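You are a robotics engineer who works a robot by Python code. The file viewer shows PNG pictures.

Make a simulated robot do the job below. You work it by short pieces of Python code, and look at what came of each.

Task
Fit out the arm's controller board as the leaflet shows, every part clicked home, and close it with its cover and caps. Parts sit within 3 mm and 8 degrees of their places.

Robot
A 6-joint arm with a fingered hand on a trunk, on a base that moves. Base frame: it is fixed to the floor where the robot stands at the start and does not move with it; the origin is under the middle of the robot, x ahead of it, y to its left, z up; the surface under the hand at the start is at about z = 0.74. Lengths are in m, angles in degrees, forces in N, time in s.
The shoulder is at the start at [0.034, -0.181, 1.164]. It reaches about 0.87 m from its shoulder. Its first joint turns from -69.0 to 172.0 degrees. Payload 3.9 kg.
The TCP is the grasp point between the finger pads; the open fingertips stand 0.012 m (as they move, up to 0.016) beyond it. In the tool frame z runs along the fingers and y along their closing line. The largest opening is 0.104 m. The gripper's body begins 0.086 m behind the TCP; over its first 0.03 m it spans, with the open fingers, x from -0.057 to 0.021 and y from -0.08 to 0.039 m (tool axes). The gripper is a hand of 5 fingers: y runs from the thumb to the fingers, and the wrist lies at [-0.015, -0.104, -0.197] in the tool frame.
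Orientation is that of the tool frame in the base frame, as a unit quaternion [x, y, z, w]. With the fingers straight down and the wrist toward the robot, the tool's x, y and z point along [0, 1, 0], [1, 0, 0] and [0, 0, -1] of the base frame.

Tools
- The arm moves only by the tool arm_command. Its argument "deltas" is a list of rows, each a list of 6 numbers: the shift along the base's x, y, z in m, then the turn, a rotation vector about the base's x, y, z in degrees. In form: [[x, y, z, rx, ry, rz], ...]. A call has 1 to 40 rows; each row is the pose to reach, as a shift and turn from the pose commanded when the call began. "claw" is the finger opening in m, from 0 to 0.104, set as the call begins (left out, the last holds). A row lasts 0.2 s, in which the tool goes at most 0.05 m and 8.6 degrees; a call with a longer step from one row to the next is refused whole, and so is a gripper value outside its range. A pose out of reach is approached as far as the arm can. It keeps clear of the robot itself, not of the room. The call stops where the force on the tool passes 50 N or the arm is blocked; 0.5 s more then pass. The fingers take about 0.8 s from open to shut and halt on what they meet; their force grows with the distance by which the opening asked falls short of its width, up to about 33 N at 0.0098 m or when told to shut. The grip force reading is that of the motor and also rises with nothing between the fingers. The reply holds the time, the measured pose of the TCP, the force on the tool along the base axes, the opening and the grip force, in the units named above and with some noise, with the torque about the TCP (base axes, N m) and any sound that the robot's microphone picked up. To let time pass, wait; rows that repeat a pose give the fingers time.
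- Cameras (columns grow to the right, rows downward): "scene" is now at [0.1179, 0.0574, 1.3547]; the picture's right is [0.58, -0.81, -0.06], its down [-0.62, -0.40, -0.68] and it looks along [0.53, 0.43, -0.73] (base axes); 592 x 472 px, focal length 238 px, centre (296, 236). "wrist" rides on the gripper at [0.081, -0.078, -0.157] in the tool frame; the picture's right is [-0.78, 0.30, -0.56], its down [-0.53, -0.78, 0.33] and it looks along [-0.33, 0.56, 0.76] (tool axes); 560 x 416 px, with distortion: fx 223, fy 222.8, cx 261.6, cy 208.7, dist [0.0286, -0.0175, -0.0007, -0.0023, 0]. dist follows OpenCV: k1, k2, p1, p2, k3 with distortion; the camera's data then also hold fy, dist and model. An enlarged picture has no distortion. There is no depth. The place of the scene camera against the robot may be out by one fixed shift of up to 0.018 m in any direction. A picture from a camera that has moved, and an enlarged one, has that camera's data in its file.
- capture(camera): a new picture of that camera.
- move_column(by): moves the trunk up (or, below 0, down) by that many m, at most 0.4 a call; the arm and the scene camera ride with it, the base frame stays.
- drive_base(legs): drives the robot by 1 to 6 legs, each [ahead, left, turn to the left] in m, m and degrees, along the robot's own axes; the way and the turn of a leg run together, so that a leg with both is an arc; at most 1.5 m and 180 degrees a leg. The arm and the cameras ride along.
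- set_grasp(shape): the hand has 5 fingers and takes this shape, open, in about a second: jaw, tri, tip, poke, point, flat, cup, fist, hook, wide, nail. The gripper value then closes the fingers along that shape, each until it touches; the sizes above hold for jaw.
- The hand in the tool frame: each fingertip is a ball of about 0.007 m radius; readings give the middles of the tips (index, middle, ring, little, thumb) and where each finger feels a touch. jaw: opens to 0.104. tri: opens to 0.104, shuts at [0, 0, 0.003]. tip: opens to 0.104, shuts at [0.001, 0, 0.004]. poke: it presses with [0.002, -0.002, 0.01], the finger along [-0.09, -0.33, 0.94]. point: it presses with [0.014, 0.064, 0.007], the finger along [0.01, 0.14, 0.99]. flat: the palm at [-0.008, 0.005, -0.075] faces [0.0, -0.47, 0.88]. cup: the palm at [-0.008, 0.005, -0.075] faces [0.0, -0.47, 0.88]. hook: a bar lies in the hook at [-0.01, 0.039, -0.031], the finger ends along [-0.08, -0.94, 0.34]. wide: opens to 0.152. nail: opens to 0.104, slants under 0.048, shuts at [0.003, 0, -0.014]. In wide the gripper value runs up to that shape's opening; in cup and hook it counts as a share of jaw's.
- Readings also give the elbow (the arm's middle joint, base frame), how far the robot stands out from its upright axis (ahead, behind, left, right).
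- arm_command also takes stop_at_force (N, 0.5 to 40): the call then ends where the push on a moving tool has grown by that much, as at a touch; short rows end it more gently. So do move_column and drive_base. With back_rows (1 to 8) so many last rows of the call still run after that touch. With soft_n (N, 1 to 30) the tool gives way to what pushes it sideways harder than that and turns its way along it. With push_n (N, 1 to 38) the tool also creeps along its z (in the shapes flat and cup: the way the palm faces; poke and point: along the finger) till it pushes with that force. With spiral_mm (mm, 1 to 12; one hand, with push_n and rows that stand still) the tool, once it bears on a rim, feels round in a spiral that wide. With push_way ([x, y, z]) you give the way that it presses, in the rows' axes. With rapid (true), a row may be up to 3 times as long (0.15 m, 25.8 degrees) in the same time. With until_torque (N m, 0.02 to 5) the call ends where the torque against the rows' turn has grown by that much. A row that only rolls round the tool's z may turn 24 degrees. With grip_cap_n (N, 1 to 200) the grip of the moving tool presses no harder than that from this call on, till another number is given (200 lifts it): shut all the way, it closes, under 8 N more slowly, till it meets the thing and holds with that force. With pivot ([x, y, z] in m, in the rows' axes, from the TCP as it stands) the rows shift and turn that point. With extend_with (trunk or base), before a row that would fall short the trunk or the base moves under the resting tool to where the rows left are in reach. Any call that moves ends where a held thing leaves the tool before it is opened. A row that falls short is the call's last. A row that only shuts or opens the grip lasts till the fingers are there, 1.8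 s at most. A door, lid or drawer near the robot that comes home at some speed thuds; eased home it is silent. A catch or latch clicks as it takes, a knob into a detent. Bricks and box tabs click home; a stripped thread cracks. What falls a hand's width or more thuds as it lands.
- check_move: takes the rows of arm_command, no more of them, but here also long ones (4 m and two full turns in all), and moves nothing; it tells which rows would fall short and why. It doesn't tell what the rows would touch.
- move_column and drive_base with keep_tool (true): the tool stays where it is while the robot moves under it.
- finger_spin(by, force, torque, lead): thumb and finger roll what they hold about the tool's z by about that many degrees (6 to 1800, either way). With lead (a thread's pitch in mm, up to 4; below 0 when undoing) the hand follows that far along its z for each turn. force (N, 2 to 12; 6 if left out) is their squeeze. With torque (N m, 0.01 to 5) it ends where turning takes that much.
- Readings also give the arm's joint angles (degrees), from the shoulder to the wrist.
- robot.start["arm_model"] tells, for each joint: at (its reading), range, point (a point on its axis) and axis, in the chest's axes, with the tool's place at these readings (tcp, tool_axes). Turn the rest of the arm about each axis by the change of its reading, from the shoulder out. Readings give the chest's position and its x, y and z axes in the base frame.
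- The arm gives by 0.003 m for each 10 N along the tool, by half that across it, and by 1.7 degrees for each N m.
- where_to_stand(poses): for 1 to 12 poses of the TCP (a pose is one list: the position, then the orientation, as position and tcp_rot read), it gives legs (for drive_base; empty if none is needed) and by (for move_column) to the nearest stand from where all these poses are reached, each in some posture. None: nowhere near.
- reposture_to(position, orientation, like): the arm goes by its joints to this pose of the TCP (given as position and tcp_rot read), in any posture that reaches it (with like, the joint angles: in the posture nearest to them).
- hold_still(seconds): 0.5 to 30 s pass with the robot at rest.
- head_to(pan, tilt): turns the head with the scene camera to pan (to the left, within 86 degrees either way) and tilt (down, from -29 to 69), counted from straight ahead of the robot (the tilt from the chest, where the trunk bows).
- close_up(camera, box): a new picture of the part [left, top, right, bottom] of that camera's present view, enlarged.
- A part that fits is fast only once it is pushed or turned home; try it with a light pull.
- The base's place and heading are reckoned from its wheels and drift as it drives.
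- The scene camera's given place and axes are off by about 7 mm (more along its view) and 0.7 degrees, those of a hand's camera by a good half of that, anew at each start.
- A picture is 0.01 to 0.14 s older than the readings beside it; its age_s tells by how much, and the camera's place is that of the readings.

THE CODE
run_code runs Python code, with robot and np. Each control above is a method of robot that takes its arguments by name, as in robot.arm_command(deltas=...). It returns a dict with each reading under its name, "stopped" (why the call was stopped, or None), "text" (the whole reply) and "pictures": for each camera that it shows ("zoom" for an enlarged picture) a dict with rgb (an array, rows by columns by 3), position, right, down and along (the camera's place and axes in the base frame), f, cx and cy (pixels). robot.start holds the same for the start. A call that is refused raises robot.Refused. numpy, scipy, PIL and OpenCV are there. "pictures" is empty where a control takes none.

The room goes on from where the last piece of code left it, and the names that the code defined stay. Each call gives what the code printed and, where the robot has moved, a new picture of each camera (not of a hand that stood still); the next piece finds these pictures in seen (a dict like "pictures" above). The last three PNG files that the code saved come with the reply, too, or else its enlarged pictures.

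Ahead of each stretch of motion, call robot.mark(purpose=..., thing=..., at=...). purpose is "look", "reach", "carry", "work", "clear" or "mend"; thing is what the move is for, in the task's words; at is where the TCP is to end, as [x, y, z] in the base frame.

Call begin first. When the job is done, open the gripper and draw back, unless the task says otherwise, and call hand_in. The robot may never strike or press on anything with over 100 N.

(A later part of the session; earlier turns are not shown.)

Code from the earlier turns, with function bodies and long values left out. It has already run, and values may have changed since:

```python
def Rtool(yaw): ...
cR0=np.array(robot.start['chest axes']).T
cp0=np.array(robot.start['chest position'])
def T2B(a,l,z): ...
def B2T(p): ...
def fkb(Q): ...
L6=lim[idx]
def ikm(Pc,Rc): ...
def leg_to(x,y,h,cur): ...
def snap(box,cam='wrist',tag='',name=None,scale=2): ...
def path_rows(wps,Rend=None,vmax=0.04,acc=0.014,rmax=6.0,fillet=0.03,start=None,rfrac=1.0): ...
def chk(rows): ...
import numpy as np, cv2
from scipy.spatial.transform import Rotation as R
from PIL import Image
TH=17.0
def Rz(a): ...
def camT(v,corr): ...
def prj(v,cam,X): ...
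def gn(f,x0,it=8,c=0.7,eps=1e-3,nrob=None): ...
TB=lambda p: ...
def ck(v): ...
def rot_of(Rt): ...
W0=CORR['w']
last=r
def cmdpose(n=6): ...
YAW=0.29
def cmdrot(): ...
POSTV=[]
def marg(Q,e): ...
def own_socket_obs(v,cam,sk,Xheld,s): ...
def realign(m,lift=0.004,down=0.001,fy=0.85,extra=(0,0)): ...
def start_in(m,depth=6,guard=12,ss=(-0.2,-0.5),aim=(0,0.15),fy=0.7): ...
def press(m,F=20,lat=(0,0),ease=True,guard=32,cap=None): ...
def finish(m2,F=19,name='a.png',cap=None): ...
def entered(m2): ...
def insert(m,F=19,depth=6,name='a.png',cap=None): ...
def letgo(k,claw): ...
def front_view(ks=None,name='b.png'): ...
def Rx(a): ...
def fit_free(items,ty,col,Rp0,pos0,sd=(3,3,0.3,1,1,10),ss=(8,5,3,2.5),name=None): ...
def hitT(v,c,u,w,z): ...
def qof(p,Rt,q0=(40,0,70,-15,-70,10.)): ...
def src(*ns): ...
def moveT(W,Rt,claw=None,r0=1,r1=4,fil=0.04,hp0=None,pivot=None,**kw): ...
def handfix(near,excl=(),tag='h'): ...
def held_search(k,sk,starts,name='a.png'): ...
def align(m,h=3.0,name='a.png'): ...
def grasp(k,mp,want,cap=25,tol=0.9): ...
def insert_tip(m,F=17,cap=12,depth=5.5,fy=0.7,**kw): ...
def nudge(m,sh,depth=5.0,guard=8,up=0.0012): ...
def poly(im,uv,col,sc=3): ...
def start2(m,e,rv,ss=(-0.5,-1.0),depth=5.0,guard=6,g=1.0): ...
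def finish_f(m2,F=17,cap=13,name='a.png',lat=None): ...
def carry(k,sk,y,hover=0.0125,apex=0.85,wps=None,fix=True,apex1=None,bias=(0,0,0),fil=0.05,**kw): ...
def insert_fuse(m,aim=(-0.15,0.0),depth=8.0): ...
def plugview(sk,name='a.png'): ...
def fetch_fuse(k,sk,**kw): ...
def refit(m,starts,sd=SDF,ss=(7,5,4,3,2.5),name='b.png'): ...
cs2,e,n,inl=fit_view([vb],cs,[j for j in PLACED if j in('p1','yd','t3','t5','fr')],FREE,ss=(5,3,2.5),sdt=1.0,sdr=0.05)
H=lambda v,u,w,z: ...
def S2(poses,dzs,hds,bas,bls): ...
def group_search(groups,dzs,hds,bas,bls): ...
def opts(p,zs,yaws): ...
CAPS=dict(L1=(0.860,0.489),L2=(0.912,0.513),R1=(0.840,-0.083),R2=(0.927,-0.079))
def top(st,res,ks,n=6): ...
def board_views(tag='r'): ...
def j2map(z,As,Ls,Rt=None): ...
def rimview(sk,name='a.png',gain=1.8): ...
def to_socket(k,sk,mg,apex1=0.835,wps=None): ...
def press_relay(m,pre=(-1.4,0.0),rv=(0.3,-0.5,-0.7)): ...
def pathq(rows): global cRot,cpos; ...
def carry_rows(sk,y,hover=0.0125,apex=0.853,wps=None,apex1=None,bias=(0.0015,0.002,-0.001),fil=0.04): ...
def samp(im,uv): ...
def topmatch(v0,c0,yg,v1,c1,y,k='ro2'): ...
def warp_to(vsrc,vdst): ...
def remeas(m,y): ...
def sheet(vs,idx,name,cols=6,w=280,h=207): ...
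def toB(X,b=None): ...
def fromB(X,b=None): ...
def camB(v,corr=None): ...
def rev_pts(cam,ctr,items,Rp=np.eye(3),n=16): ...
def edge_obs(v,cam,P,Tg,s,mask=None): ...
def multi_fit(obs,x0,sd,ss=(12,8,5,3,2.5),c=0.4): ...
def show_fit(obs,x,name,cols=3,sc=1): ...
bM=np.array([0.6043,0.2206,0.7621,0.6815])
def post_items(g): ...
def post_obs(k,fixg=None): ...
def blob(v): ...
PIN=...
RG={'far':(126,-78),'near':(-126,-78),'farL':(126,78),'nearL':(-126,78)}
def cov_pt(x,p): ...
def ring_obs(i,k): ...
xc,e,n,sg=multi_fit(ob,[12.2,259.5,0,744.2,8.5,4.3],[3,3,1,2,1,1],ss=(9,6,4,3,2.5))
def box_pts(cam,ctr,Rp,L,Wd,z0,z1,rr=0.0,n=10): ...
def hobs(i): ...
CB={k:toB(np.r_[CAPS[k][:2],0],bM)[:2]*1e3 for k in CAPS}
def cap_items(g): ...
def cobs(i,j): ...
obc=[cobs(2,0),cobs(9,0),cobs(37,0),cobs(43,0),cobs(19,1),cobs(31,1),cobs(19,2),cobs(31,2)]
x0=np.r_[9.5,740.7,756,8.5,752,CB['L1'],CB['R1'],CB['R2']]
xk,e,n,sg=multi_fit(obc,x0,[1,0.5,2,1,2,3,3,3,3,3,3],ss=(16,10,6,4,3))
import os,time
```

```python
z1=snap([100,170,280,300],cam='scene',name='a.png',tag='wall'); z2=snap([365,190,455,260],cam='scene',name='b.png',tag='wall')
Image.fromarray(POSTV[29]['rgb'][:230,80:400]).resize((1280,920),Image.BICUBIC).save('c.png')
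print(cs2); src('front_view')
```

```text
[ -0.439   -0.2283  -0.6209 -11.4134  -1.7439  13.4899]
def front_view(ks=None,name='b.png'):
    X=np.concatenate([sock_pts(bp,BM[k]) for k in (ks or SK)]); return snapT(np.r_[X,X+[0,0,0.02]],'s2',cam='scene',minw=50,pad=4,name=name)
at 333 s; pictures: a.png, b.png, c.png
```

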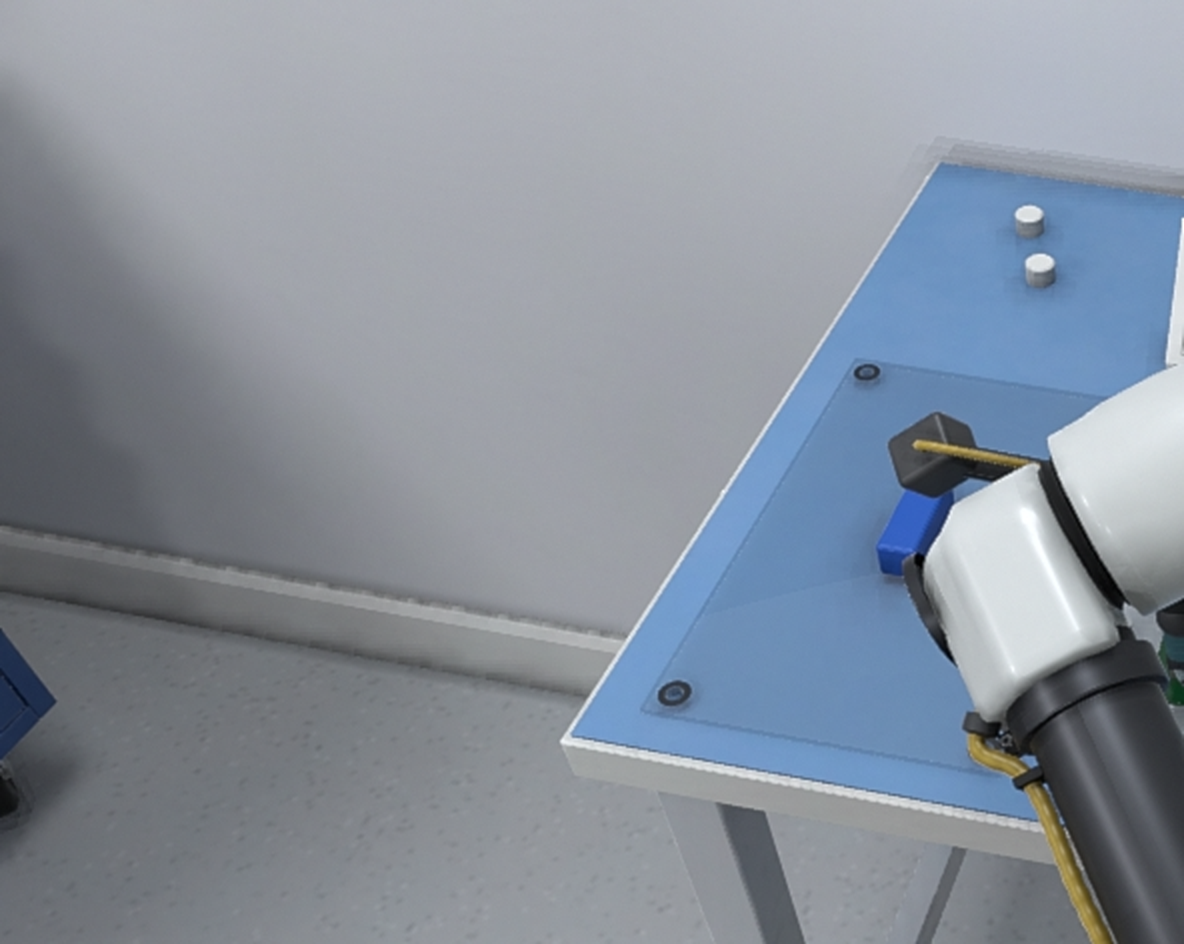

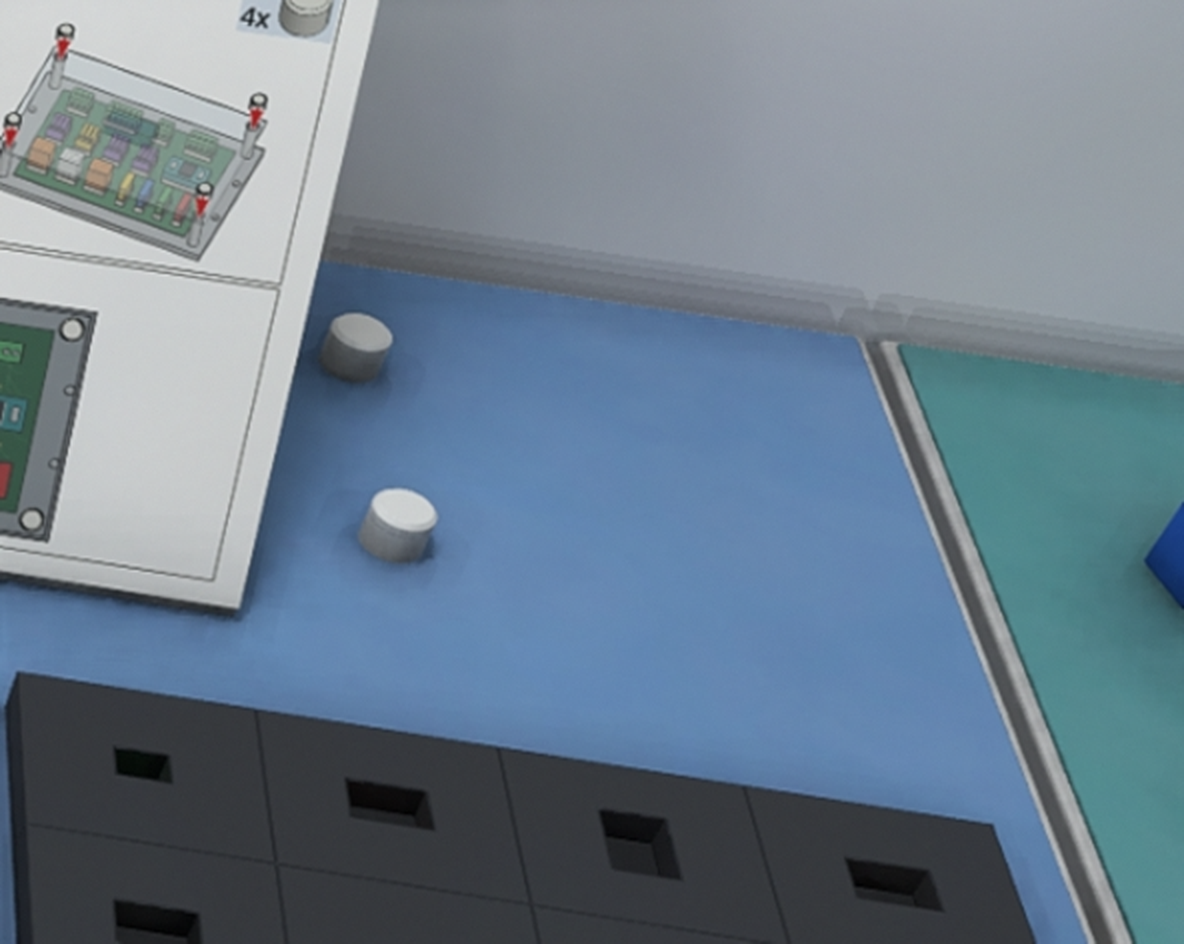

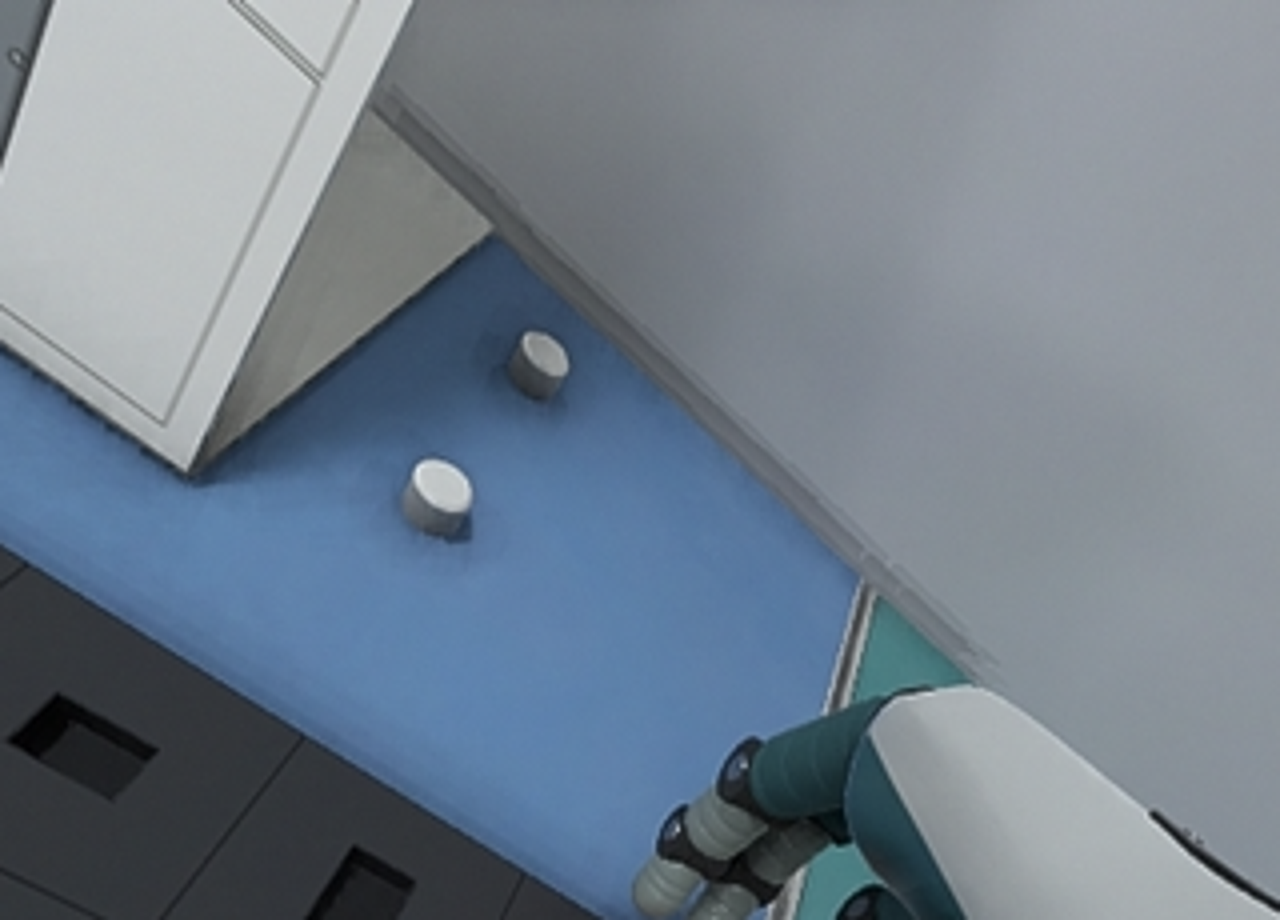

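```python
CAPB={'L1':xk[5:7].copy(),'R1':xk[7:9].copy(),'R2':xk[9:11].copy()}
def px(u,w): return np.array([(u+.5)/2-.5,(w+.5)/2-.5])
pts_=[(z1,fromB(cov_pt(xc,RG['farL'])+[0,0,0.7441]),px(867,372)),(z1,fromB(cov_pt(xc,RG['nearL'])+[0,0,0.7441]),px(674,692)),(z1,fromB(np.r_[CAPB['L1']*1e-3,0.7544]),px(1040,262.5)),
      (z2,fromB(np.r_[CAPB['R1']*1e-3,0.7544]),px(403,511)),(z2,fromB(np.r_[CAPB['R2']*1e-3,0.7544]),px(359,333))]
def fs(c): return np.r_[np.concatenate([(prj(v,camT(v,c),X[None])[0]-q)*1000/v['f'] for v,X,q in pts_]),(c-cs2)/np.array([0.4,0.4,0.4,5,5,5])]
cs3,r_,sg=gn(fs,cs2,nrob=16); print(cs3.round(2),r_.round(2))
L2=hitT(z1,cs3,1029,214,0.7544); print('L2',L2,toB(L2)*1e3); CAPB['L2']=toB(L2)[:2]*1e3
print('skirt foot',hitT(z1,cs3,0,590,0),hitT(z1,cs3,590,695,0))
for h in (0.08,0.1,0.12): print(h,'skirt top front',hitT(z1,cs3,0,540,h),hitT(z1,cs3,615,650,h),'back',hitT(z1,cs3,0,527,h),hitT(z1,cs3,620,637,h))
print('table back',hitT(z1,cs3,942,163,0.74),hitT(z1,cs3,1180,197,0.74),hitT(z2,cs3,325,263,0.74),hitT(z2,cs3,860,338,0.74))
print('table front',hitT(z1,cs3,562,742,0.74),hitT(z1,cs3,1030,830,0.74)); print('cabinet',hitT(z1,cs3,55,705,0.08),hitT(z1,cs3,10,815,0.0))
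print('leaflet foot R',hitT(z2,cs3,241,607,0.743),'L',hitT(z1,cs3,1167,362,0.743))
for k in CAPB: print(k,fromB(np.r_[CAPB[k]*1e-3,0]).round(4))
for k in PIN: print(k,fromB(np.r_[PIN[k]*1e-3,0]).round(4))
print('cover',fromB(np.r_[xc[:2]*1e-3,0]))
```

```text
[ -0.41  -0.01  -0.82 -10.21  -2.21  13.86] [ 0.04 -0.01 -0.09  0.03  0.17  0.15 -0.14 -0.14  0.1  -0.05  0.06  0.54 -0.5   0.24 -0.09  0.07]
L2 [0.9148 0.5044 0.7544] [310.7761 288.3256 754.4   ]
skirt foot [0.9836 1.7514 0.    ] [0.9902 1.0592 0.    ]
0.08 skirt top front [0.9916 1.7135 0.08  ] [0.9953 1.0132 0.08  ] back [1.0085 1.7279 0.08  ] [1.0127 1.0168 0.08  ]
0.1 skirt top front [0.977  1.6898 0.1   ] [0.9806 1.0005 0.1   ] back [0.9936 1.704  0.1   ] [0.9977 1.004  0.1   ]
0.12 skirt top front [0.9624 1.6661 0.12  ] [0.966  0.9878 0.12  ] back [0.9788 1.6801 0.12  ] [0.9828 0.9912 0.12  ]
table back [0.9813 0.5904 0.74  ] [0.9833 0.4162 0.74  ] [ 0.9873 -0.0873  0.74  ] [ 0.9901 -0.2631  0.74  ]
table front [0.4543 0.5905 0.74  ] [0.4548 0.362  0.74  ]
cabinet [0.8102 1.4985 0.08  ] [0.7303 1.5234 0.    ]
leaflet foot R [ 0.7969 -0.0422  0.743 ] L [0.7977 0.3806 0.743 ]
L1 [0.863  0.4808 0.    ]
R1 [ 0.8401 -0.0904  0.    ]
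R2 [ 0.9288 -0.0875  0.    ]
L2 [0.9148 0.5044 0.    ]
FL [0.5289 0.3407 0.    ]
BL [0.685  0.3413 0.    ]
BR [0.6859 0.0893 0.    ]
FR [0.5298 0.0886 0.    ]
cover [0.617 0.474 0.   ]
at 333 s; pictures: none, as the robot has not moved
```

```python
HC=fromB(np.r_[xc[:2]*1e-3,0])[:2]; BC=fromB([0.0023,0,0])[:2]
def cover_opts():
    o={}
    for g,p in ((90,0),(-90,0),(0,90),(0,-90)):
        o[g*1000+p]=[((HC[0],HC[1],0.758),Rtool(g)),((HC[0],HC[1],0.85),Rtool(g)),((0.61,0.345,0.86),Rtool((g+p)/2)),((BC[0],BC[1],0.86),Rtool(p)),((BC[0],BC[1],0.82),Rtool(p))]
    return o
PT_={k:fromB(np.r_[PIN[k]*1e-3,0])[:2] for k in PIN}; CT={k:fromB(np.r_[CAPB[k]*1e-3,0])[:2] for k in CAPB}
grp={'cover':cover_opts()}
st,res=group_search(grp,[-0.1,-0.05,0,0.05,0.1,0.15],[56.7],[-0.082],[0.156]); 
for i in range(len(st)): print(st[i],res['cover'][0][i].round(0),res['cover'][1][i])
cpos=np.array(last['chest position']); cRot=np.array(last['chest axes']).T
for p_,Rt_ in cover_opts()[90000]: print(p_,qof(p_,Rt_))
t0=time.time()
grpL={'cover':{90000:cover_opts()[90000]},'L1':opts(CT['L1'],[0.753,0.80],[-20,0,20]),'L2':opts(CT['L2'],[0.753,0.80],[-20,0,20]),'FL':opts(PT_['FL'],[0.82,0.85],[-20,0,20,40,60]),'BL':opts(PT_['BL'],[0.82,0.85],[-20,0,20,40])}
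stL,resL=group_search(grpL,[-0.05,0,0.05,0.1,0.15],[30,45,60,75],[0.04,0.08,0.12,0.16],[0.25,0.32,0.39,0.46,0.53,0.6,0.67]); print(time.time()-t0)
top(stL,resL,['cover','L1','L2','FL','BL']); top(stL,resL,['L1','L2','FL','BL']); top(stL,resL,['cover','L1','FL']); top(stL,resL,['L1','L2','BL'])
```

```text
[-0.1   56.7   -0.082  0.156] 6.0 90
[-0.05  56.7   -0.082  0.156] -4.0 90
[ 0.    56.7   -0.082  0.156] -99.0 90000
[ 0.05  56.7   -0.082  0.156] -99.0 90000
[ 0.1   56.7   -0.082  0.156] -99.0 90000
[ 0.15  56.7   -0.082  0.156] -99.0 90000
(np.float64(0.6169648331495668), np.float64(0.47398843959257586), 0.758) (array([ 79.,   4.,   2.,  34., -55., -68.]), np.float64(-99.0))
(np.float64(0.6169648331495668), np.float64(0.47398843959257586), 0.85) (array([ 84.,   5.,   9.,  32., -67., -62.]), np.float64(-99.0))
(0.61, 0.345, 0.86) (array([ 47.,  10.,  76.,  13., -82.,  -7.]), np.float64(28.0))
(np.float64(0.6074316661571941), np.float64(0.21496894388683419), 0.86) (array([ 35.,  16.,  91.,  -6., -91.,  33.]), np.float64(24.0))
(np.float64(0.6074316661571941), np.float64(0.21496894388683419), 0.82) (array([ 32.,  16.,  88.,  -7., -85.,  35.]), np.float64(29.0))
19.791769981384277
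['cover', 'L1', 'L2', 'FL', 'BL']
   [ 0.   60.    0.16  0.25] {'cover': (-5, 90000), 'L1': (21, 20), 'L2': (0, 20), 'FL': (-8, 60), 'BL': (14, 40)}
   [-0.05 60.    0.16  0.25] {'cover': (-11, 90000), 'L1': (22, 20), 'L2': (11, 20), 'FL': (-10, 60), 'BL': (10, 40)}
   [-0.05 45.    0.16  0.32] {'cover': (-7, 90000), 'L1': (12, 20), 'L2': (3, 20), 'FL': (-12, 60), 'BL': (6, 20)}
   [ 0.15 75.    0.04  0.53] {'cover': (-99, 90000), 'L1': (-99, -20), 'L2': (-99, -20), 'FL': (-99, -20), 'BL': (-99, -20)}
   [ 0.15 75.    0.04  0.6 ] {'cover': (-99, 90000), 'L1': (-99, -20), 'L2': (-99, -20), 'FL': (-99, -20), 'BL': (-99, -20)}
   [ 0.15 75.    0.04  0.67] {'cover': (-99, 90000), 'L1': (-99, -20), 'L2': (-99, -20), 'FL': (-99, -20), 'BL': (-99, -20)}
['L1', 'L2', 'FL', 'BL']
   [ 0.15 75.    0.16  0.39] {'cover': (-99, 90000), 'L1': (30, 20), 'L2': (14, 20), 'FL': (7, 0), 'BL': (20, -20)}
   [ 0.15 60.    0.16  0.46] {'cover': (-99, 90000), 'L1': (27, 20), 'L2': (5, 20), 'FL': (11, 0), 'BL': (26, -20)}
   [ 0.1  45.    0.16  0.53] {'cover': (-99, 90000), 'L1': (28, 20), 'L2': (9, 20), 'FL': (5, 0), 'BL': (24, -20)}
   [ 0.1  60.    0.16  0.46] {'cover': (-99, 90000), 'L1': (34, 20), 'L2': (21, 20), 'FL': (2, -20), 'BL': (17, -20)}
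   [ 0.1  60.    0.16  0.39] {'cover': (-99, 90000), 'L1': (29, 20), 'L2': (12, 20), 'FL': (1, 40), 'BL': (18, 0)}
   [ 0.1  75.    0.16  0.32] {'cover': (-99, 90000), 'L1': (33, 20), 'L2': (17, 20), 'FL': (0, 40), 'BL': (16, -20)}
['cover', 'L1', 'FL']
   [ 0.15 75.    0.16  0.25] {'cover': (12, 90000), 'L1': (12, 20), 'L2': (-99, -20), 'FL': (9, 60), 'BL': (26, 40)}
   [ 0.15 60.    0.16  0.32] {'cover': (11, 90000), 'L1': (9, 20), 'L2': (-99, -20), 'FL': (9, 60), 'BL': (23, 40)}
   [ 0.1  45.    0.16  0.39] {'cover': (6, 90000), 'L1': (16, 20), 'L2': (-99, -20), 'FL': (2, 60), 'BL': (21, 40)}
   [ 0.05 60.    0.12  0.25] {'cover': (5, 90000), 'L1': (1, 20), 'L2': (-99, -20), 'FL': (3, 60), 'BL': (25, 40)}
   [ 0.1  30.    0.16  0.46] {'cover': (1, 90000), 'L1': (3, 20), 'L2': (-99, -20), 'FL': (8, 60), 'BL': (16, 40)}
   [ 0.   45.    0.12  0.32] {'cover': (3, 90000), 'L1': (7, 20), 'L2': (-99, -20), 'FL': (0, 60), 'BL': (18, 40)}
['L1', 'L2', 'BL']
   [ 0.1  60.    0.16  0.46] {'cover': (-99, 90000), 'L1': (34, 20), 'L2': (21, 20), 'FL': (2, -20), 'BL': (17, -20)}
   [ 0.05 45.    0.16  0.53] {'cover': (-99, 90000), 'L1': (30, 20), 'L2': (21, 20), 'FL': (-4, -20), 'BL': (16, -20)}
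   [-0.05 30.    0.16  0.53] {'cover': (-99, 90000), 'L1': (16, 20), 'L2': (16, 20), 'FL': (-8, -20), 'BL': (19, 40)}
   [ 0.1  75.    0.16  0.32] {'cover': (-99, 90000), 'L1': (33, 20), 'L2': (17, 20), 'FL': (0, 40), 'BL': (16, -20)}
   [ 0.   30.    0.16  0.67] {'cover': (-99, 90000), 'L1': (31, 20), 'L2': (17, 0), 'FL': (-99, -20), 'BL': (16, -20)}
   [-0.05 30.    0.16  0.6 ] {'cover': (-99, 90000), 'L1': (24, 20), 'L2': (21, 20), 'FL': (-99, -20), 'BL': (15, 0)}
at 333 s; pictures: none, as the robot has not moved
```

```python
t0=time.time()
YP=[-20,0,20,40,60,80]
grpL={'cover':{90000:cover_opts()[90000]},'L1':opts(CT['L1'],[0.753,0.82],[0,20,35]),'L2':opts(CT['L2'],[0.753,0.82],[0,20,40])}
for k in PT_: grpL[k]=opts(PT_[k],[0.83],YP)
DZ=[-0.05,0,0.05,0.1,0.15,0.18]; HD=[45,60,75,90]; BA=[0.08,0.12,0.16]; BLs=[0.11,0.18,0.25,0.32,0.39,0.46]
stL,resL=group_search(grpL,DZ,HD,BA,BLs); print(time.time()-t0)
M_={k:resL[k][0].reshape(len(DZ),-1) for k in resL}; Y_={k:resL[k][1].reshape(len(DZ),-1) for k in resL}; stb=stL[:M_['L1'].shape[1],1:]
import itertools
out=[]
for j in range(len(stb)):
    for p1,p2 in itertools.permutations(PT_,2):
        a=M_['cover'][:,j]; b=np.minimum(M_['L1'][:,j],M_[p1][:,j]); c=np.minimum(M_['L2'][:,j],M_[p2][:,j])
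        out.append((min(a.max(),b.max(),c.max()),np.minimum(np.minimum(a,b),c).max(),j,p1,p2,a.argmax(),b.argmax(),c.argmax()))
for key in (0,1):
    print('free trunk' if key==0 else 'one trunk height')
    for o in sorted(out,key=lambda o:-o[key])[:8]:
        j=o[2]; print(round(o[0]),round(o[1]),stb[j],o[3],o[4],'cover',M_['cover'][:,j].round(0),'L1',M_['L1'][:,j].round(0),'L2',M_['L2'][:,j].round(0),o[3],M_[o[3]][:,j].round(0),o[4],M_[o[4]][:,j].round(0))
```

```text
18.239573001861572
free trunk
13 -99 [75.    0.16  0.25] FL BL cover [-99. -99. -99. -99.  13.  17.] L1 [32. 36. 34. 26. 15. -0.] L2 [ 30.  24.  16. -99. -99. -99.] FL [-17. -10.  -2.   6.  13.  19.] BL [ 4. 11. 18. 22. 29. 30.]
13 -99 [45.    0.16  0.46] FL BL cover [-99. -99. -99. -99. -99.  14.] L1 [28. 28. 26. 24. 13. -6.] L2 [ 27.  23.  14. -99. -99. -99.] FL [-15.  -9.  -2.   6.  17.  22.] BL [ 8. 13. 19. 25. 31. 30.]
12 -99 [90.    0.16  0.18] FL BL cover [-99. -99. -99. -99.  10.  16.] L1 [22. 28. 28. 27. 15. -2.] L2 [ 26.  24.  16. -99. -99. -99.] FL [-7. -4. -1.  9. 16. 21.] BL [-99.  -2.  12.  24.  29.  31.]
10 -99 [60.    0.16  0.32] FL BL cover [-99. -99. -99. -99.  11.  11.] L1 [ 30.  30.  29.  23.  10. -99.] L2 [ 26.  20.  11. -99. -99. -99.] FL [-17.  -9.   0.   5.  14.  19.] BL [ 5. 14. 17. 24. 30. 30.]
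10 -99 [45.    0.12  0.46] FL BL cover [-99. -99. -99. -99. -99.  19.] L1 [ 32.  27.  21.  10. -99. -99.] L2 [ 14.   2. -99. -99. -99. -99.] FL [-3. -5.  3. 10. 20. 25.] BL [16. 21. 26. 31. 32. 31.]
8 -99 [75.    0.16  0.18] FL BL cover [-99. -99.  -1.   7.  11.   9.] L1 [ 34.  30.  23.  12. -99. -99.] L2 [ 16.   6. -99. -99. -99. -99.] FL [-9. -4.  2.  9. 11.  9.] BL [ 8. 17. 21. 27. 29. 31.]
8 -99 [45.    0.16  0.46] BR BL cover [-99. -99. -99. -99. -99.  14.] L1 [28. 28. 26. 24. 13. -6.] L2 [ 27.  23.  14. -99. -99. -99.] BR [-99. -99. -99.  -3.   8.  16.] BL [ 8. 13. 19. 25. 31. 30.]
8 -99 [60.    0.12  0.32] FL BL cover [-99. -99. -99. -99.  17.  17.] L1 [ 32.  27.  20.   8. -99. -99.] L2 [ 11.  -4. -99. -99. -99. -99.] FL [-9. -5.  1. 10. 18. 23.] BL [12. 17. 23. 30. 29. 32.]
one trunk height
4 -6 [60.    0.16  0.25] FL BL cover [-12.  -6.   1.   4.   2.   1.] L1 [ 26.  25.  21.   9. -99. -99.] L2 [ 12.  -0. -99. -99. -99. -99.] FL [-9. -4.  2.  7.  5.  4.] BL [18. 21. 26. 33. 28. 26.]
-4 -6 [60.    0.16  0.25] BL FL cover [-12.  -6.   1.   4.   2.   1.] L1 [ 26.  25.  21.   9. -99. -99.] L2 [ 12.  -0. -99. -99. -99. -99.] BL [18. 21. 26. 33. 28. 26.] FL [-9. -4.  2.  7.  5.  4.]
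-2 -8 [45.    0.16  0.32] FL BL cover [-8. -2. -2. -2. -3. -3.] L1 [ 15.  15.  15.  -2. -99. -99.] L2 [  4. -99. -99. -99. -99. -99.] FL [-6. -1.  5.  2.  1.  1.] BL [12. 20. 23. 24. 22. 20.]
-6 -8 [45.    0.16  0.32] BL FL cover [-8. -2. -2. -2. -3. -3.] L1 [ 15.  15.  15.  -2. -99. -99.] L2 [  4. -99. -99. -99. -99. -99.] BL [12. 20. 23. 24. 22. 20.] FL [-6. -1.  5.  2.  1.  1.]
-99 -99 [45.    0.08  0.11] FL BL cover [-14. -14. -99. -99. -99. -99.] L1 [-99. -99. -99. -99. -99. -99.] L2 [-99. -99. -99. -99. -99. -99.] FL [-16. -16. -15. -13. -12. -10.] BL [11. 11. 10. 11. 12.  8.]
-99 -99 [45.    0.08  0.11] FL BR cover [-14. -14. -99. -99. -99. -99.] L1 [-99. -99. -99. -99. -99. -99.] L2 [-99. -99. -99. -99. -99. -99.] FL [-16. -16. -15. -13. -12. -10.] BR [22. 28. 33. 33. 34. 33.]
-99 -99 [45.    0.08  0.11] FL FR cover [-14. -14. -99. -99. -99. -99.] L1 [-99. -99. -99. -99. -99. -99.] L2 [-99. -99. -99. -99. -99. -99.] FL [-16. -16. -15. -13. -12. -10.] FR [ 6. 10. 15. 22. 21. 19.]
-99 -99 [45.    0.08  0.11] BL FL cover [-14. -14. -99. -99. -99. -99.] L1 [-99. -99. -99. -99. -99. -99.] L2 [-99. -99. -99. -99. -99. -99.] BL [11. 11. 10. 11. 12.  8.] FL [-16. -16. -15. -13. -12. -10.]
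at 333 s; pictures: none, as the robot has not moved
```

```python
t0=time.time()
def pair_search(c1,c2,y1,y2,DZ,HD,BA,BLs,n=6):
    g={c1:opts(CT[c1],[0.753,0.82],y1),c2:opts(CT[c2],[0.753,0.82],y2)}
    for k in PT_: g[k]=opts(PT_[k],[0.83],[-20,0,20,40,60,80])
    st,res=group_search(g,DZ,HD,BA,BLs)
    for p1,p2 in itertools.combinations(PT_,2):
        s=np.min([res[k][0] for k in (c1,c2,p1,p2)],0)
        for i in np.argsort(-s)[:2]: print(p1,p2,int(s[i]),st[i].round(2),{k:(int(res[k][0][i]),int(res[k][1][i])) for k in res})
    return st,res
stl,resl=pair_search('L1','L2',[0,20,35],[0,20,40],[0,0.06,0.12,0.18],[30,45,60,75,90],[0.12,0.16],[0.18,0.25,0.32,0.39,0.46,0.53,0.6,0.67]); print(time.time()-t0)
str_,resr=pair_search('R1','R2',[-10,5,20],[20,30],[0,0.06,0.12,0.18],[30,45,60,75,90],[0.08,0.12,0.16],[-0.38,-0.31,-0.24,-0.17,-0.1,-0.03,0.04,0.11]); print(time.time()-t0)
```

```text
FL BL 11 [ 0.18 75.    0.16  0.46] {'L1': (27, 0), 'L2': (12, 20), 'FL': (11, -20), 'BL': (15, -20), 'BR': (-99, -20), 'FR': (-23, -20)}
FL BL 9 [ 0.12 60.    0.16  0.46] {'L1': (32, 20), 'L2': (16, 20), 'FL': (9, 0), 'BL': (24, -20), 'BR': (-99, -20), 'FR': (-99, -20)}
FL BR 0 [ 0.12 45.    0.16  0.6 ] {'L1': (27, 20), 'L2': (7, 0), 'FL': (4, -20), 'BL': (20, -20), 'BR': (0, 60), 'FR': (-99, -20)}
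FL BR -2 [ 0.12 45.    0.16  0.53] {'L1': (25, 20), 'L2': (-2, 0), 'FL': (11, -20), 'BL': (28, 0), 'BR': (6, 80), 'FR': (-99, -20)}
FL FR -16 [ 0.18 90.    0.16  0.32] {'L1': (23, 0), 'L2': (4, 20), 'FL': (10, 20), 'BL': (23, -20), 'BR': (-99, -20), 'FR': (-16, -20)}
FL FR -18 [ 0.18 75.    0.16  0.39] {'L1': (24, 20), 'L2': (-1, 20), 'FL': (11, 20), 'BL': (30, -20), 'BR': (-37, 20), 'FR': (-18, -20)}
BL BR 9 [ 0.   30.    0.16  0.6 ] {'L1': (27, 35), 'L2': (14, 0), 'FL': (-99, -20), 'BL': (21, 0), 'BR': (9, 60), 'FR': (-99, -20)}
BL BR 8 [ 0.   30.    0.16  0.53] {'L1': (19, 35), 'L2': (8, 20), 'FL': (-5, 0), 'BL': (27, 60), 'BR': (13, 80), 'FR': (-99, -20)}
BL FR 1 [ 0.06 30.    0.16  0.67] {'L1': (25, 0), 'L2': (2, 0), 'FL': (-99, -20), 'BL': (27, -20), 'BR': (6, 20), 'FR': (1, 80)}
BL FR -16 [ 0.18 90.    0.16  0.32] {'L1': (23, 0), 'L2': (4, 20), 'FL': (10, 20), 'BL': (23, -20), 'BR': (-99, -20), 'FR': (-16, -20)}
BR FR 1 [ 0.06 30.    0.16  0.67] {'L1': (25, 0), 'L2': (2, 0), 'FL': (-99, -20), 'BL': (27, -20), 'BR': (6, 20), 'FR': (1, 80)}
BR FR -37 [ 0.18 75.    0.16  0.39] {'L1': (24, 20), 'L2': (-1, 20), 'FL': (11, 20), 'BL': (30, -20), 'BR': (-37, 20), 'FR': (-18, -20)}
9.80164122581482
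FL BL 10 [ 0.18 90.    0.16 -0.17] {'R1': (20, -10), 'R2': (12, 20), 'FL': (10, 80), 'BL': (17, 60), 'BR': (30, 60), 'FR': (14, 80)}
FL BL 9 [ 0.12 90.    0.12 -0.17] {'R1': (9, -10), 'R2': (11, 20), 'FL': (16, 80), 'BL': (21, 60), 'BR': (31, 20), 'FR': (20, 80)}
FL BR 14 [ 0.   90.    0.12 -0.31] {'R1': (19, -10), 'R2': (16, 20), 'FL': (14, 80), 'BL': (-99, -20), 'BR': (33, 60), 'FR': (23, 80)}
FL BR 12 [ 0.12 90.    0.16 -0.24] {'R1': (20, -10), 'R2': (16, 20), 'FL': (12, 80), 'BL': (-1, 60), 'BR': (32, 60), 'FR': (10, 80)}
FL FR 14 [ 0.   90.    0.12 -0.31] {'R1': (19, -10), 'R2': (16, 20), 'FL': (14, 80), 'BL': (-99, -20), 'BR': (33, 60), 'FR': (23, 80)}
FL FR 12 [ 0.   90.    0.16 -0.31] {'R1': (19, -10), 'R2': (12, 20), 'FL': (15, 80), 'BL': (-99, -20), 'BR': (31, 60), 'FR': (14, 80)}
BL BR 18 [ 0.12 75.    0.16 -0.1 ] {'R1': (22, -10), 'R2': (19, 20), 'FL': (-4, 80), 'BL': (18, 80), 'BR': (29, 80), 'FR': (6, 80)}
BL BR 18 [ 0.   75.    0.12 -0.17] {'R1': (22, -10), 'R2': (20, 20), 'FL': (2, 80), 'BL': (18, 60), 'BR': (31, 80), 'FR': (13, 80)}
BL FR 13 [ 0.   75.    0.12 -0.17] {'R1': (22, -10), 'R2': (20, 20), 'FL': (2, 80), 'BL': (18, 60), 'BR': (31, 80), 'FR': (13, 80)}
BL FR 12 [ 0.18 90.    0.16 -0.17] {'R1': (20, -10), 'R2': (12, 20), 'FL': (10, 80), 'BL': (17, 60), 'BR': (30, 60), 'FR': (14, 80)}
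BR FR 16 [ 0.   90.    0.12 -0.31] {'R1': (19, -10), 'R2': (16, 20), 'FL': (14, 80), 'BL': (-99, -20), 'BR': (33, 60), 'FR': (23, 80)}
BR FR 14 [ 0.   75.    0.08 -0.17] {'R1': (24, -10), 'R2': (14, 20), 'FL': (8, 80), 'BL': (5, 60), 'BR': (33, 60), 'FR': (18, 80)}
24.695611238479614
at 333 s; pictures: none, as the robot has not moved
```

```python
def stand_chest(dz,hd,ba,bl): return T2B(ba,bl,cp0[2]+dz),Rz(hd)@cR0
def q_at(stand,poses):
    cp,cR=stand_chest(*stand)
    Pc=np.array([cR.T@(TB(np.array(p,float))-cp) for p,_ in poses]); Rc=np.array([cR.T@Rz(TH)@Rt for _,Rt in poses])
    Q,mm=ikm(Pc,Rc); _,_,_,ps=fkb(Q)
    for (p,Rt),q,m_,pp in zip(poses,Q,mm,ps): print('  ',np.round(p,3),round(rot_of(Rt)[2]),q.round(0),round(m_),'elbow',B2T(cp+cR@pp[2]).round(2),'wrist',B2T(cp+cR@pp[4]).round(2))
g={'cover':{90000:cover_opts()[90000]},'L1':opts(CT['L1'],[0.753,0.84],[0,10,20,35]),'L2':opts(CT['L2'],[0.753,0.84],[0,10,20,30,40]),'FL':opts(PT_['FL'],[0.82,0.85],[20,35,50,65,80]),'BL':opts(PT_['BL'],[0.82,0.85],[0,20,40,60])}
DZ=[0.02,0.05,0.15,0.17]
st,res=group_search(g,DZ,[65,70,75,80,85,90],[0.14,0.16,0.18],np.arange(0.12,0.35,0.025))
M_={k:res[k][0].reshape(len(DZ),-1) for k in res}; Y_={k:res[k][1].reshape(len(DZ),-1) for k in res}; stb=st[:M_['L1'].shape[1],1:]
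hi=np.minimum(np.minimum(M_['cover'],M_['L1']),M_['FL']); lo=np.minimum(M_['L2'],M_['BL']); s=np.minimum(hi.max(0),lo.max(0))
for j in np.argsort(-s)[:10]:
    a,b=hi[:,j].argmax(),lo[:,j].argmax(); print(stb[j].round(3),DZ[a],{k:(int(M_[k][a,j]),int(Y_[k][a,j])) for k in('cover','L1','FL')},DZ[b],{k:(int(M_[k][b,j]),int(Y_[k][b,j])) for k in('L2','BL')})
q_at((0.16,75,0.16,0.25),cover_opts()[90000]+[((*CT['L1'],0.753),Rtool(20)),((*PT_['FL'],0.82),Rtool(60))])
q_at((0.04,75,0.16,0.25),[((*CT['L2'],0.753),Rtool(20)),((*PT_['BL'],0.82),Rtool(40))])
print('B'); q_at((0,55,-0.04,0.27),cover_opts()[90000])
```

```text
[80.    0.18  0.22] 0.17 {'cover': (15, 90000), 'L1': (14, 35), 'FL': (12, 80)} 0.05 {'L2': (21, 40), 'BL': (12, 0)}
[75.    0.16  0.27] 0.17 {'cover': (14, 90000), 'L1': (12, 35), 'FL': (13, 80)} 0.05 {'L2': (20, 30), 'BL': (12, 0)}
[85.     0.18   0.195] 0.17 {'cover': (15, 90000), 'L1': (13, 35), 'FL': (12, 80)} 0.05 {'L2': (21, 40), 'BL': (11, 0)}
[75.     0.18   0.245] 0.17 {'cover': (13, 90000), 'L1': (14, 35), 'FL': (11, 80)} 0.05 {'L2': (21, 40), 'BL': (13, 0)}
[70.     0.16   0.295] 0.17 {'cover': (15, 90000), 'L1': (11, 35), 'FL': (12, 80)} 0.05 {'L2': (19, 30), 'BL': (13, 0)}
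[85.     0.16   0.195] 0.15 {'cover': (12, 90000), 'L1': (13, 35), 'FL': (11, 80)} 0.05 {'L2': (14, 30), 'BL': (14, 0)}
[70.    0.18  0.27] 0.17 {'cover': (11, 90000), 'L1': (14, 35), 'FL': (11, 80)} 0.05 {'L2': (21, 30), 'BL': (14, 0)}
[90.    0.18  0.17] 0.17 {'cover': (15, 90000), 'L1': (12, 35), 'FL': (13, 80)} 0.05 {'L2': (21, 40), 'BL': (11, 0)}
[80.     0.16   0.245] 0.17 {'cover': (12, 90000), 'L1': (12, 35), 'FL': (13, 80)} 0.05 {'L2': (20, 30), 'BL': (10, 0)}
[65.    0.18  0.32] 0.17 {'cover': (11, 90000), 'L1': (17, 35), 'FL': (10, 80)} 0.05 {'L2': (24, 30), 'BL': (11, 0)}
   [0.617 0.474 0.758] 90 [  2.  17.  94.  38. -59. -37.] 17 elbow [0.42 0.14 1.01] wrist [0.63 0.37 0.96]
   [0.617 0.474 0.85 ] 90 [  0.  23. 110.  39. -70. -25.] 23 elbow [0.44 0.12 1.02] wrist [0.63 0.37 1.05]
   [0.61  0.345 0.86 ] 45 [-28.  30. 126.   4. -58.  37.] 18 elbow [ 0.4  -0.01  1.07] wrist [0.55 0.26 1.06]
   [0.607 0.215 0.86 ] 0 [-47.  37. 129. -16. -71.  94.] 15 elbow [ 0.4  -0.08  1.14] wrist [0.5  0.2  1.06]
   [0.607 0.215 0.82 ] 0 [-42.  28. 121. -20. -65.  88.] 23 elbow [ 0.36 -0.06  1.1 ] wrist [0.5  0.2  1.02]
   [0.863 0.481 0.753] 20 [ 37.  18.  33.  -7. -34.  37.] 9 elbow [0.52 0.29 1.07] wrist [0.77 0.43 0.95]
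   [0.529 0.341 0.82 ] 60 [-33.  15. 127.   6. -51.   9.] 12 elbow [ 0.31 -0.01  1.06] wrist [0.49 0.24 1.02]
   [0.915 0.504 0.753] 20 [ 44.  22.  44.   0. -52.  29.] 17 elbow [0.55 0.3  0.98] wrist [0.82 0.45 0.95]
   [0.685 0.341 0.82 ] 40 [-35.  69. 130.  18. -52.  69.] -99 elbow [ 0.57 -0.02  1.09] wrist [0.6  0.28 1.01]
B
   [0.617 0.474 0.758] 90 [ 51.  11.  55.  39. -81. -58.] 25 elbow [0.34 0.26 0.96] wrist [0.63 0.37 0.96]
   [0.617 0.474 0.85 ] 90 [ 53.  12.  67.  40. -93. -49.] 22 elbow [0.35 0.26 0.97] wrist [0.63 0.37 1.05]
   [0.61  0.345 0.86 ] 45 [ 29.  26. 102.  29. -88.  -0.] 27 elbow [0.31 0.13 0.9 ] wrist [0.55 0.26 1.06]
   [0.607 0.215 0.86 ] 0 [ 14.  40. 113.  16. -92.  47.] 23 elbow [0.28 0.03 0.92] wrist [0.5  0.2  1.06]
   [0.607 0.215 0.82 ] 0 [ 11.  37. 109.  12. -86.  46.] 29 elbow [0.27 0.03 0.9 ] wrist [0.5  0.2  1.02]
at 333 s; pictures: none, as the robot has not moved
```

```python
zb=snap([200,380,400,472],cam='scene',name='a.png',tag='base'); zl=snap([170,260,500,420],cam='scene',name='b.png',tag='legs')
print(zb['rgb'].shape,zl['rgb'].shape)
bx=np.array(last['robot x, y, heading']); print(B2T([bx[0],bx[1],0]))
print({k:robot.start[k] for k in robot.start if k in('stands out','chest position','robot x, y, heading')})
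```

```text
(472, 592, 3) (472, 592, 3)
[-0.0817  0.1555  0.    ]
{'robot x, y, heading': [-0.0018, -0.0007, 0.2], 'stands out': [0.661, 0.284, 0.284, 0.284], 'chest position': [-0.0028, -0.0016, 1.1663]}
at 333 s; pictures: a.png, b.png
```

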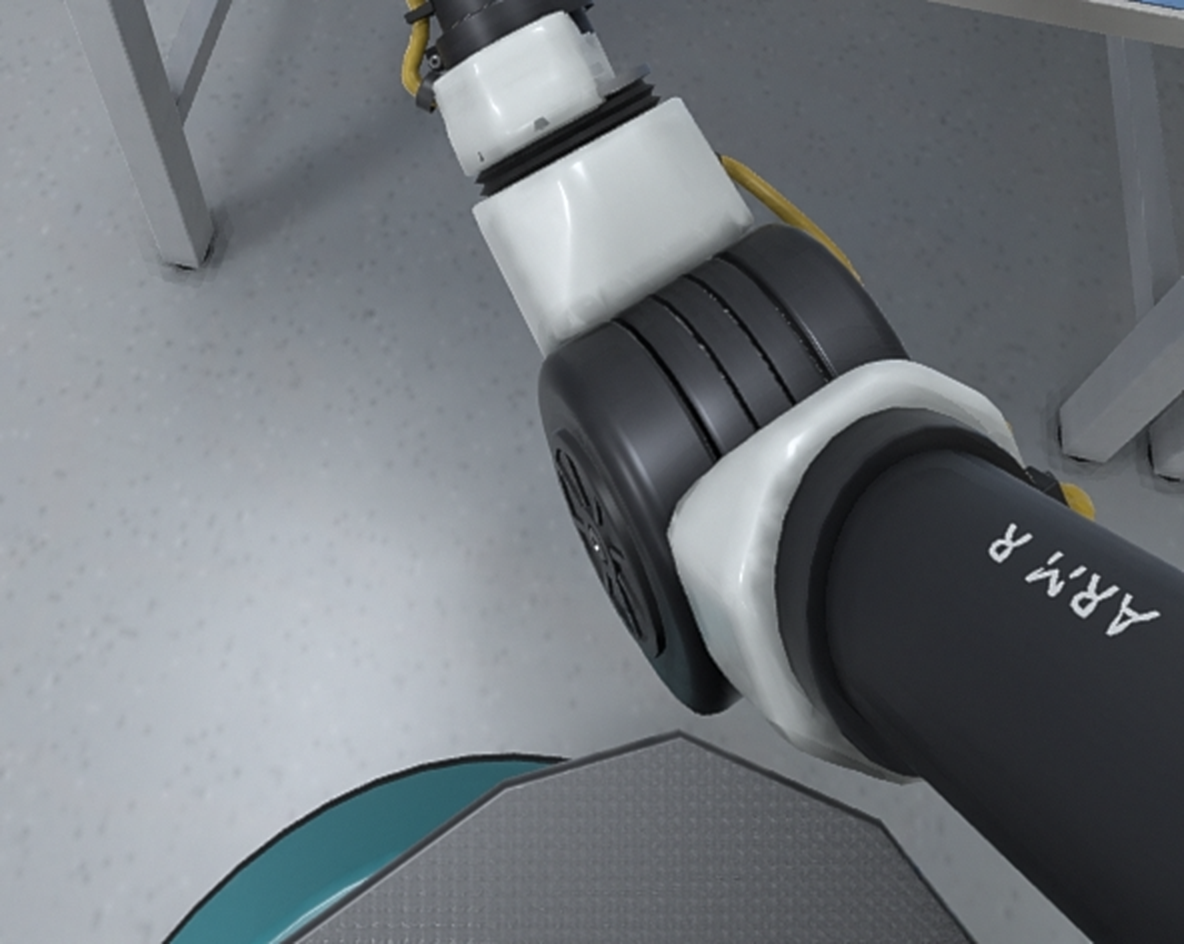

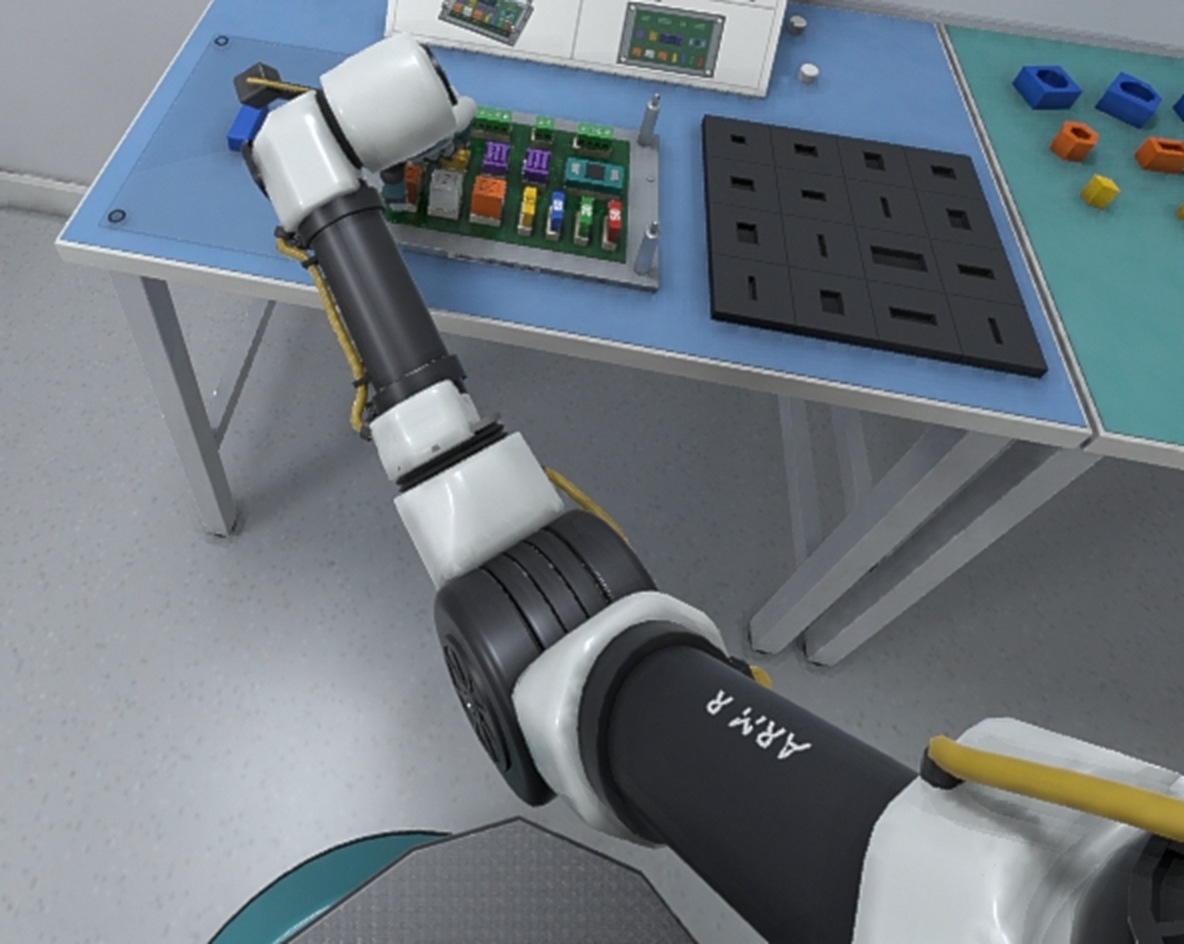

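```python
g={'L1':opts(CT['L1'],[0.753,0.84],[-15,0,15,30]),'L2':opts(CT['L2'],[0.753,0.84],[-15,0,15,30]),'FL':opts(PT_['FL'],[0.82,0.85],[-45,-30,-15,0,15,30]),'BL':opts(PT_['BL'],[0.82,0.85],[-30,-15,0,15])}
st,res=group_search(g,[0.09,0.12,0.15,0.18],[45,52,60,68,76,85],[0.14,0.16],np.arange(0.36,0.62,0.03)); top(st,res,['L1','L2','FL','BL'],8)
g={'cover':{90000:cover_opts()[90000]}}
st,res=group_search(g,[0],[45,50,56.7,62,70],np.arange(-0.1,0.05,0.02),np.arange(0.16,0.36,0.02)); top(st,res,['cover'],8)
s=res['cover'][0]; d=np.hypot(st[:,2]+0.082,st[:,3]-0.156)
for i in [i for i in np.argsort(d) if s[i]>=19][:6]: print(st[i].round(2),s[i].round(0),d[i].round(3))
```

```text
['L1', 'L2', 'FL', 'BL']
   [ 0.15 60.    0.16  0.51] {'L1': (29, 15), 'L2': (12, 15), 'FL': (11, -30), 'BL': (20, -30)}
   [ 0.15 68.    0.16  0.45] {'L1': (29, 15), 'L2': (15, 15), 'FL': (10, -15), 'BL': (21, -30)}
   [ 0.18 68.    0.16  0.51] {'L1': (26, 0), 'L2': (9, 15), 'FL': (14, -45), 'BL': (13, -30)}
   [ 0.15 68.    0.16  0.42] {'L1': (29, 30), 'L2': (11, 15), 'FL': (9, 0), 'BL': (25, -30)}
   [ 0.15 76.    0.16  0.36] {'L1': (28, 15), 'L2': (11, 30), 'FL': (9, 15), 'BL': (22, -15)}
   [ 0.18 76.    0.16  0.45] {'L1': (26, 0), 'L2': (12, 15), 'FL': (9, -30), 'BL': (14, -30)}
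   [ 0.15 60.    0.16  0.48] {'L1': (28, 30), 'L2': (9, 15), 'FL': (11, -15), 'BL': (27, -30)}
   [ 0.12 60.    0.14  0.48] {'L1': (29, 15), 'L2': (9, 15), 'FL': (9, -45), 'BL': (22, -30)}
['cover']
   [ 0.   62.   -0.04  0.22] {'cover': (23, 90000)}
   [ 0.   56.7  -0.04  0.26] {'cover': (22, 90000)}
   [ 0.   62.   -0.02  0.22] {'cover': (21, 90000)}
   [ 0.   56.7  -0.06  0.28] {'cover': (20, 90000)}
   [ 0.   56.7  -0.04  0.24] {'cover': (20, 90000)}
   [ 0.   56.7  -0.04  0.28] {'cover': (20, 90000)}
   [ 0.   50.   -0.04  0.3 ] {'cover': (20, 90000)}
   [ 0.   56.7  -0.02  0.26] {'cover': (20, 90000)}
[ 0.   62.   -0.04  0.2 ] 20.0 0.061
[ 0.   62.   -0.04  0.22] 23.0 0.077
[ 0.   62.   -0.02  0.22] 22.0 0.089
[ 0.   56.7  -0.04  0.24] 21.0 0.094
[ 0.   62.    0.    0.22] 20.0 0.104
[ 0.   56.7  -0.02  0.24] 19.0 0.104
at 333 s; pictures: none, as the robot has not moved
```

```python
def ride(p,Rt,frm,to):
    """where a pose (table frame) ends when the base goes from stand frm to stand to (base-frame x,y,heading)"""
    dR=Rz(to[2]-frm[2]); pb=dR@(TB(np.array(p,float))-[frm[0],frm[1],0])+[to[0],to[1],0]; return B2T(pb),dR@Rt
cur_=np.array(last['robot x, y, heading']); C0=np.r_[T2B(-0.04,0.22,0)[:2],62.0]
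P0,R0_=ride([HC[0],HC[1],0.85],Rtool(90+YAW),C0,cur_); print(P0,rot_of(R0_),leg_to(*C0,cur_),W0)
def plan_rows(W,Rt,r0=1,r1=4,fil=0.04,vm=0.04,ac=0.014):
    cp_=cmdpose()[0]; hR=cmdrot(); rv=TB(np.degrees(R.from_matrix(Rt@hR.T).as_rotvec())); ang=np.linalg.norm(rv)
    while True:
        rows=path_rows([TB(np.array(w,float)) for w in W],None,start=(TB(cp_),Rz(TH)@hR),fillet=fil if np.ndim(fil) else [fil]*len(W),vmax=vm,acc=ac)
        n=len(rows); m_=n-1-r0-r1
        if ang<1e-6 or (m_>=1 and ang/m_*(1.25 if m_>3 else 1)<=8.2): break
        vm*=0.93; ac*=0.93
    for i,row in enumerate(rows):
        u=np.clip((i-r0)/max(m_,1),0,1); u=0.5*u+0.5*(3*u*u-2*u**3) if m_>3 else u
        row[3:]=[float(x) for x in rv*u]
    return rows
def showrows(rows):
    c0_,R0=cmdpose()[0],cmdrot()
    for r_ in rows: print((c0_+B2T(np.array(r_[:3]))).round(4),rot_of(R.from_rotvec(np.radians(B2T(np.array(r_[3:])))).as_matrix()@R0).round(1))
    pathq(np.array(rows)); print(chk(rows))
# lift quickly first, then turn while going on
c_=cmdpose()[0]; rvT=np.degrees(R.from_matrix(R0_@cmdrot().T).as_rotvec())
zs=[0.006,0.018,0.032,0.044,0.053,0.060,0.064,0.067,0.069]+[P0[2]-c_[2]]*6; n=len(zs); rows=[]
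for i in range(n):
    u=np.clip((i-1.5)/(n-2.5),0,1); u=0.65*u+0.35*(3*u*u-2*u**3)
    rows.append([float(x) for x in np.r_[TB(np.r_[(P0[:2]-c_[:2])*u,zs[i]]),TB(rvT*u)]])
showrows(rows)
```

```text
[0.5959 0.3477 0.85  ] [ 0.      0.     84.9106] [0.0743146588025422, 0.019588006271560807, 5.299999999999997] [-0.2271 -0.0968 -0.2348  0.1287 -4.2422  6.2311]
[0.5595 0.3063 0.7861] [-0.1 -0.6 -0.3]
[0.5595 0.3063 0.7981] [-0.1 -0.6 -0.3]
[0.5605 0.3074 0.8121] [-0.1 -0.5  2. ]
[0.5628 0.3101 0.8241] [-0.1 -0.5  7.5]
[0.5655 0.3132 0.8331] [-0.1 -0.5 13.9]
[0.5685 0.3166 0.8401] [-0.1 -0.4 20.9]
[0.5718 0.3202 0.8441] [-0.1 -0.4 28.4]
[0.5751 0.3241 0.8471] [-0.  -0.3 36.3]
[0.5785 0.328  0.8491] [-0.  -0.3 44.3]
[0.5819 0.3318 0.85  ] [-0.  -0.2 52.2]
[0.5852 0.3356 0.85  ] [-0.  -0.2 60. ]
[0.5884 0.3391 0.85  ] [-0.  -0.1 67.3]
[0.5912 0.3424 0.85  ] [-0.  -0.1 74. ]
[0.5938 0.3453 0.85  ] [-0.  -0.  79.9]
[0.5959 0.3477 0.85  ] [-0.  -0.  84.9]
q min [ 33.  -0.  65. -24. -90. -46.] max [ 54.  16.  89.  40. -80.  38.] step [3. 2. 5. 7. 2. 8.] margin [13. 14. 14. 16. 17. 19. 21. 24. 26. 28. 29. 29. 28. 26. 25.]
every row is in reach
at 333 s; pictures: scene, wrist
```

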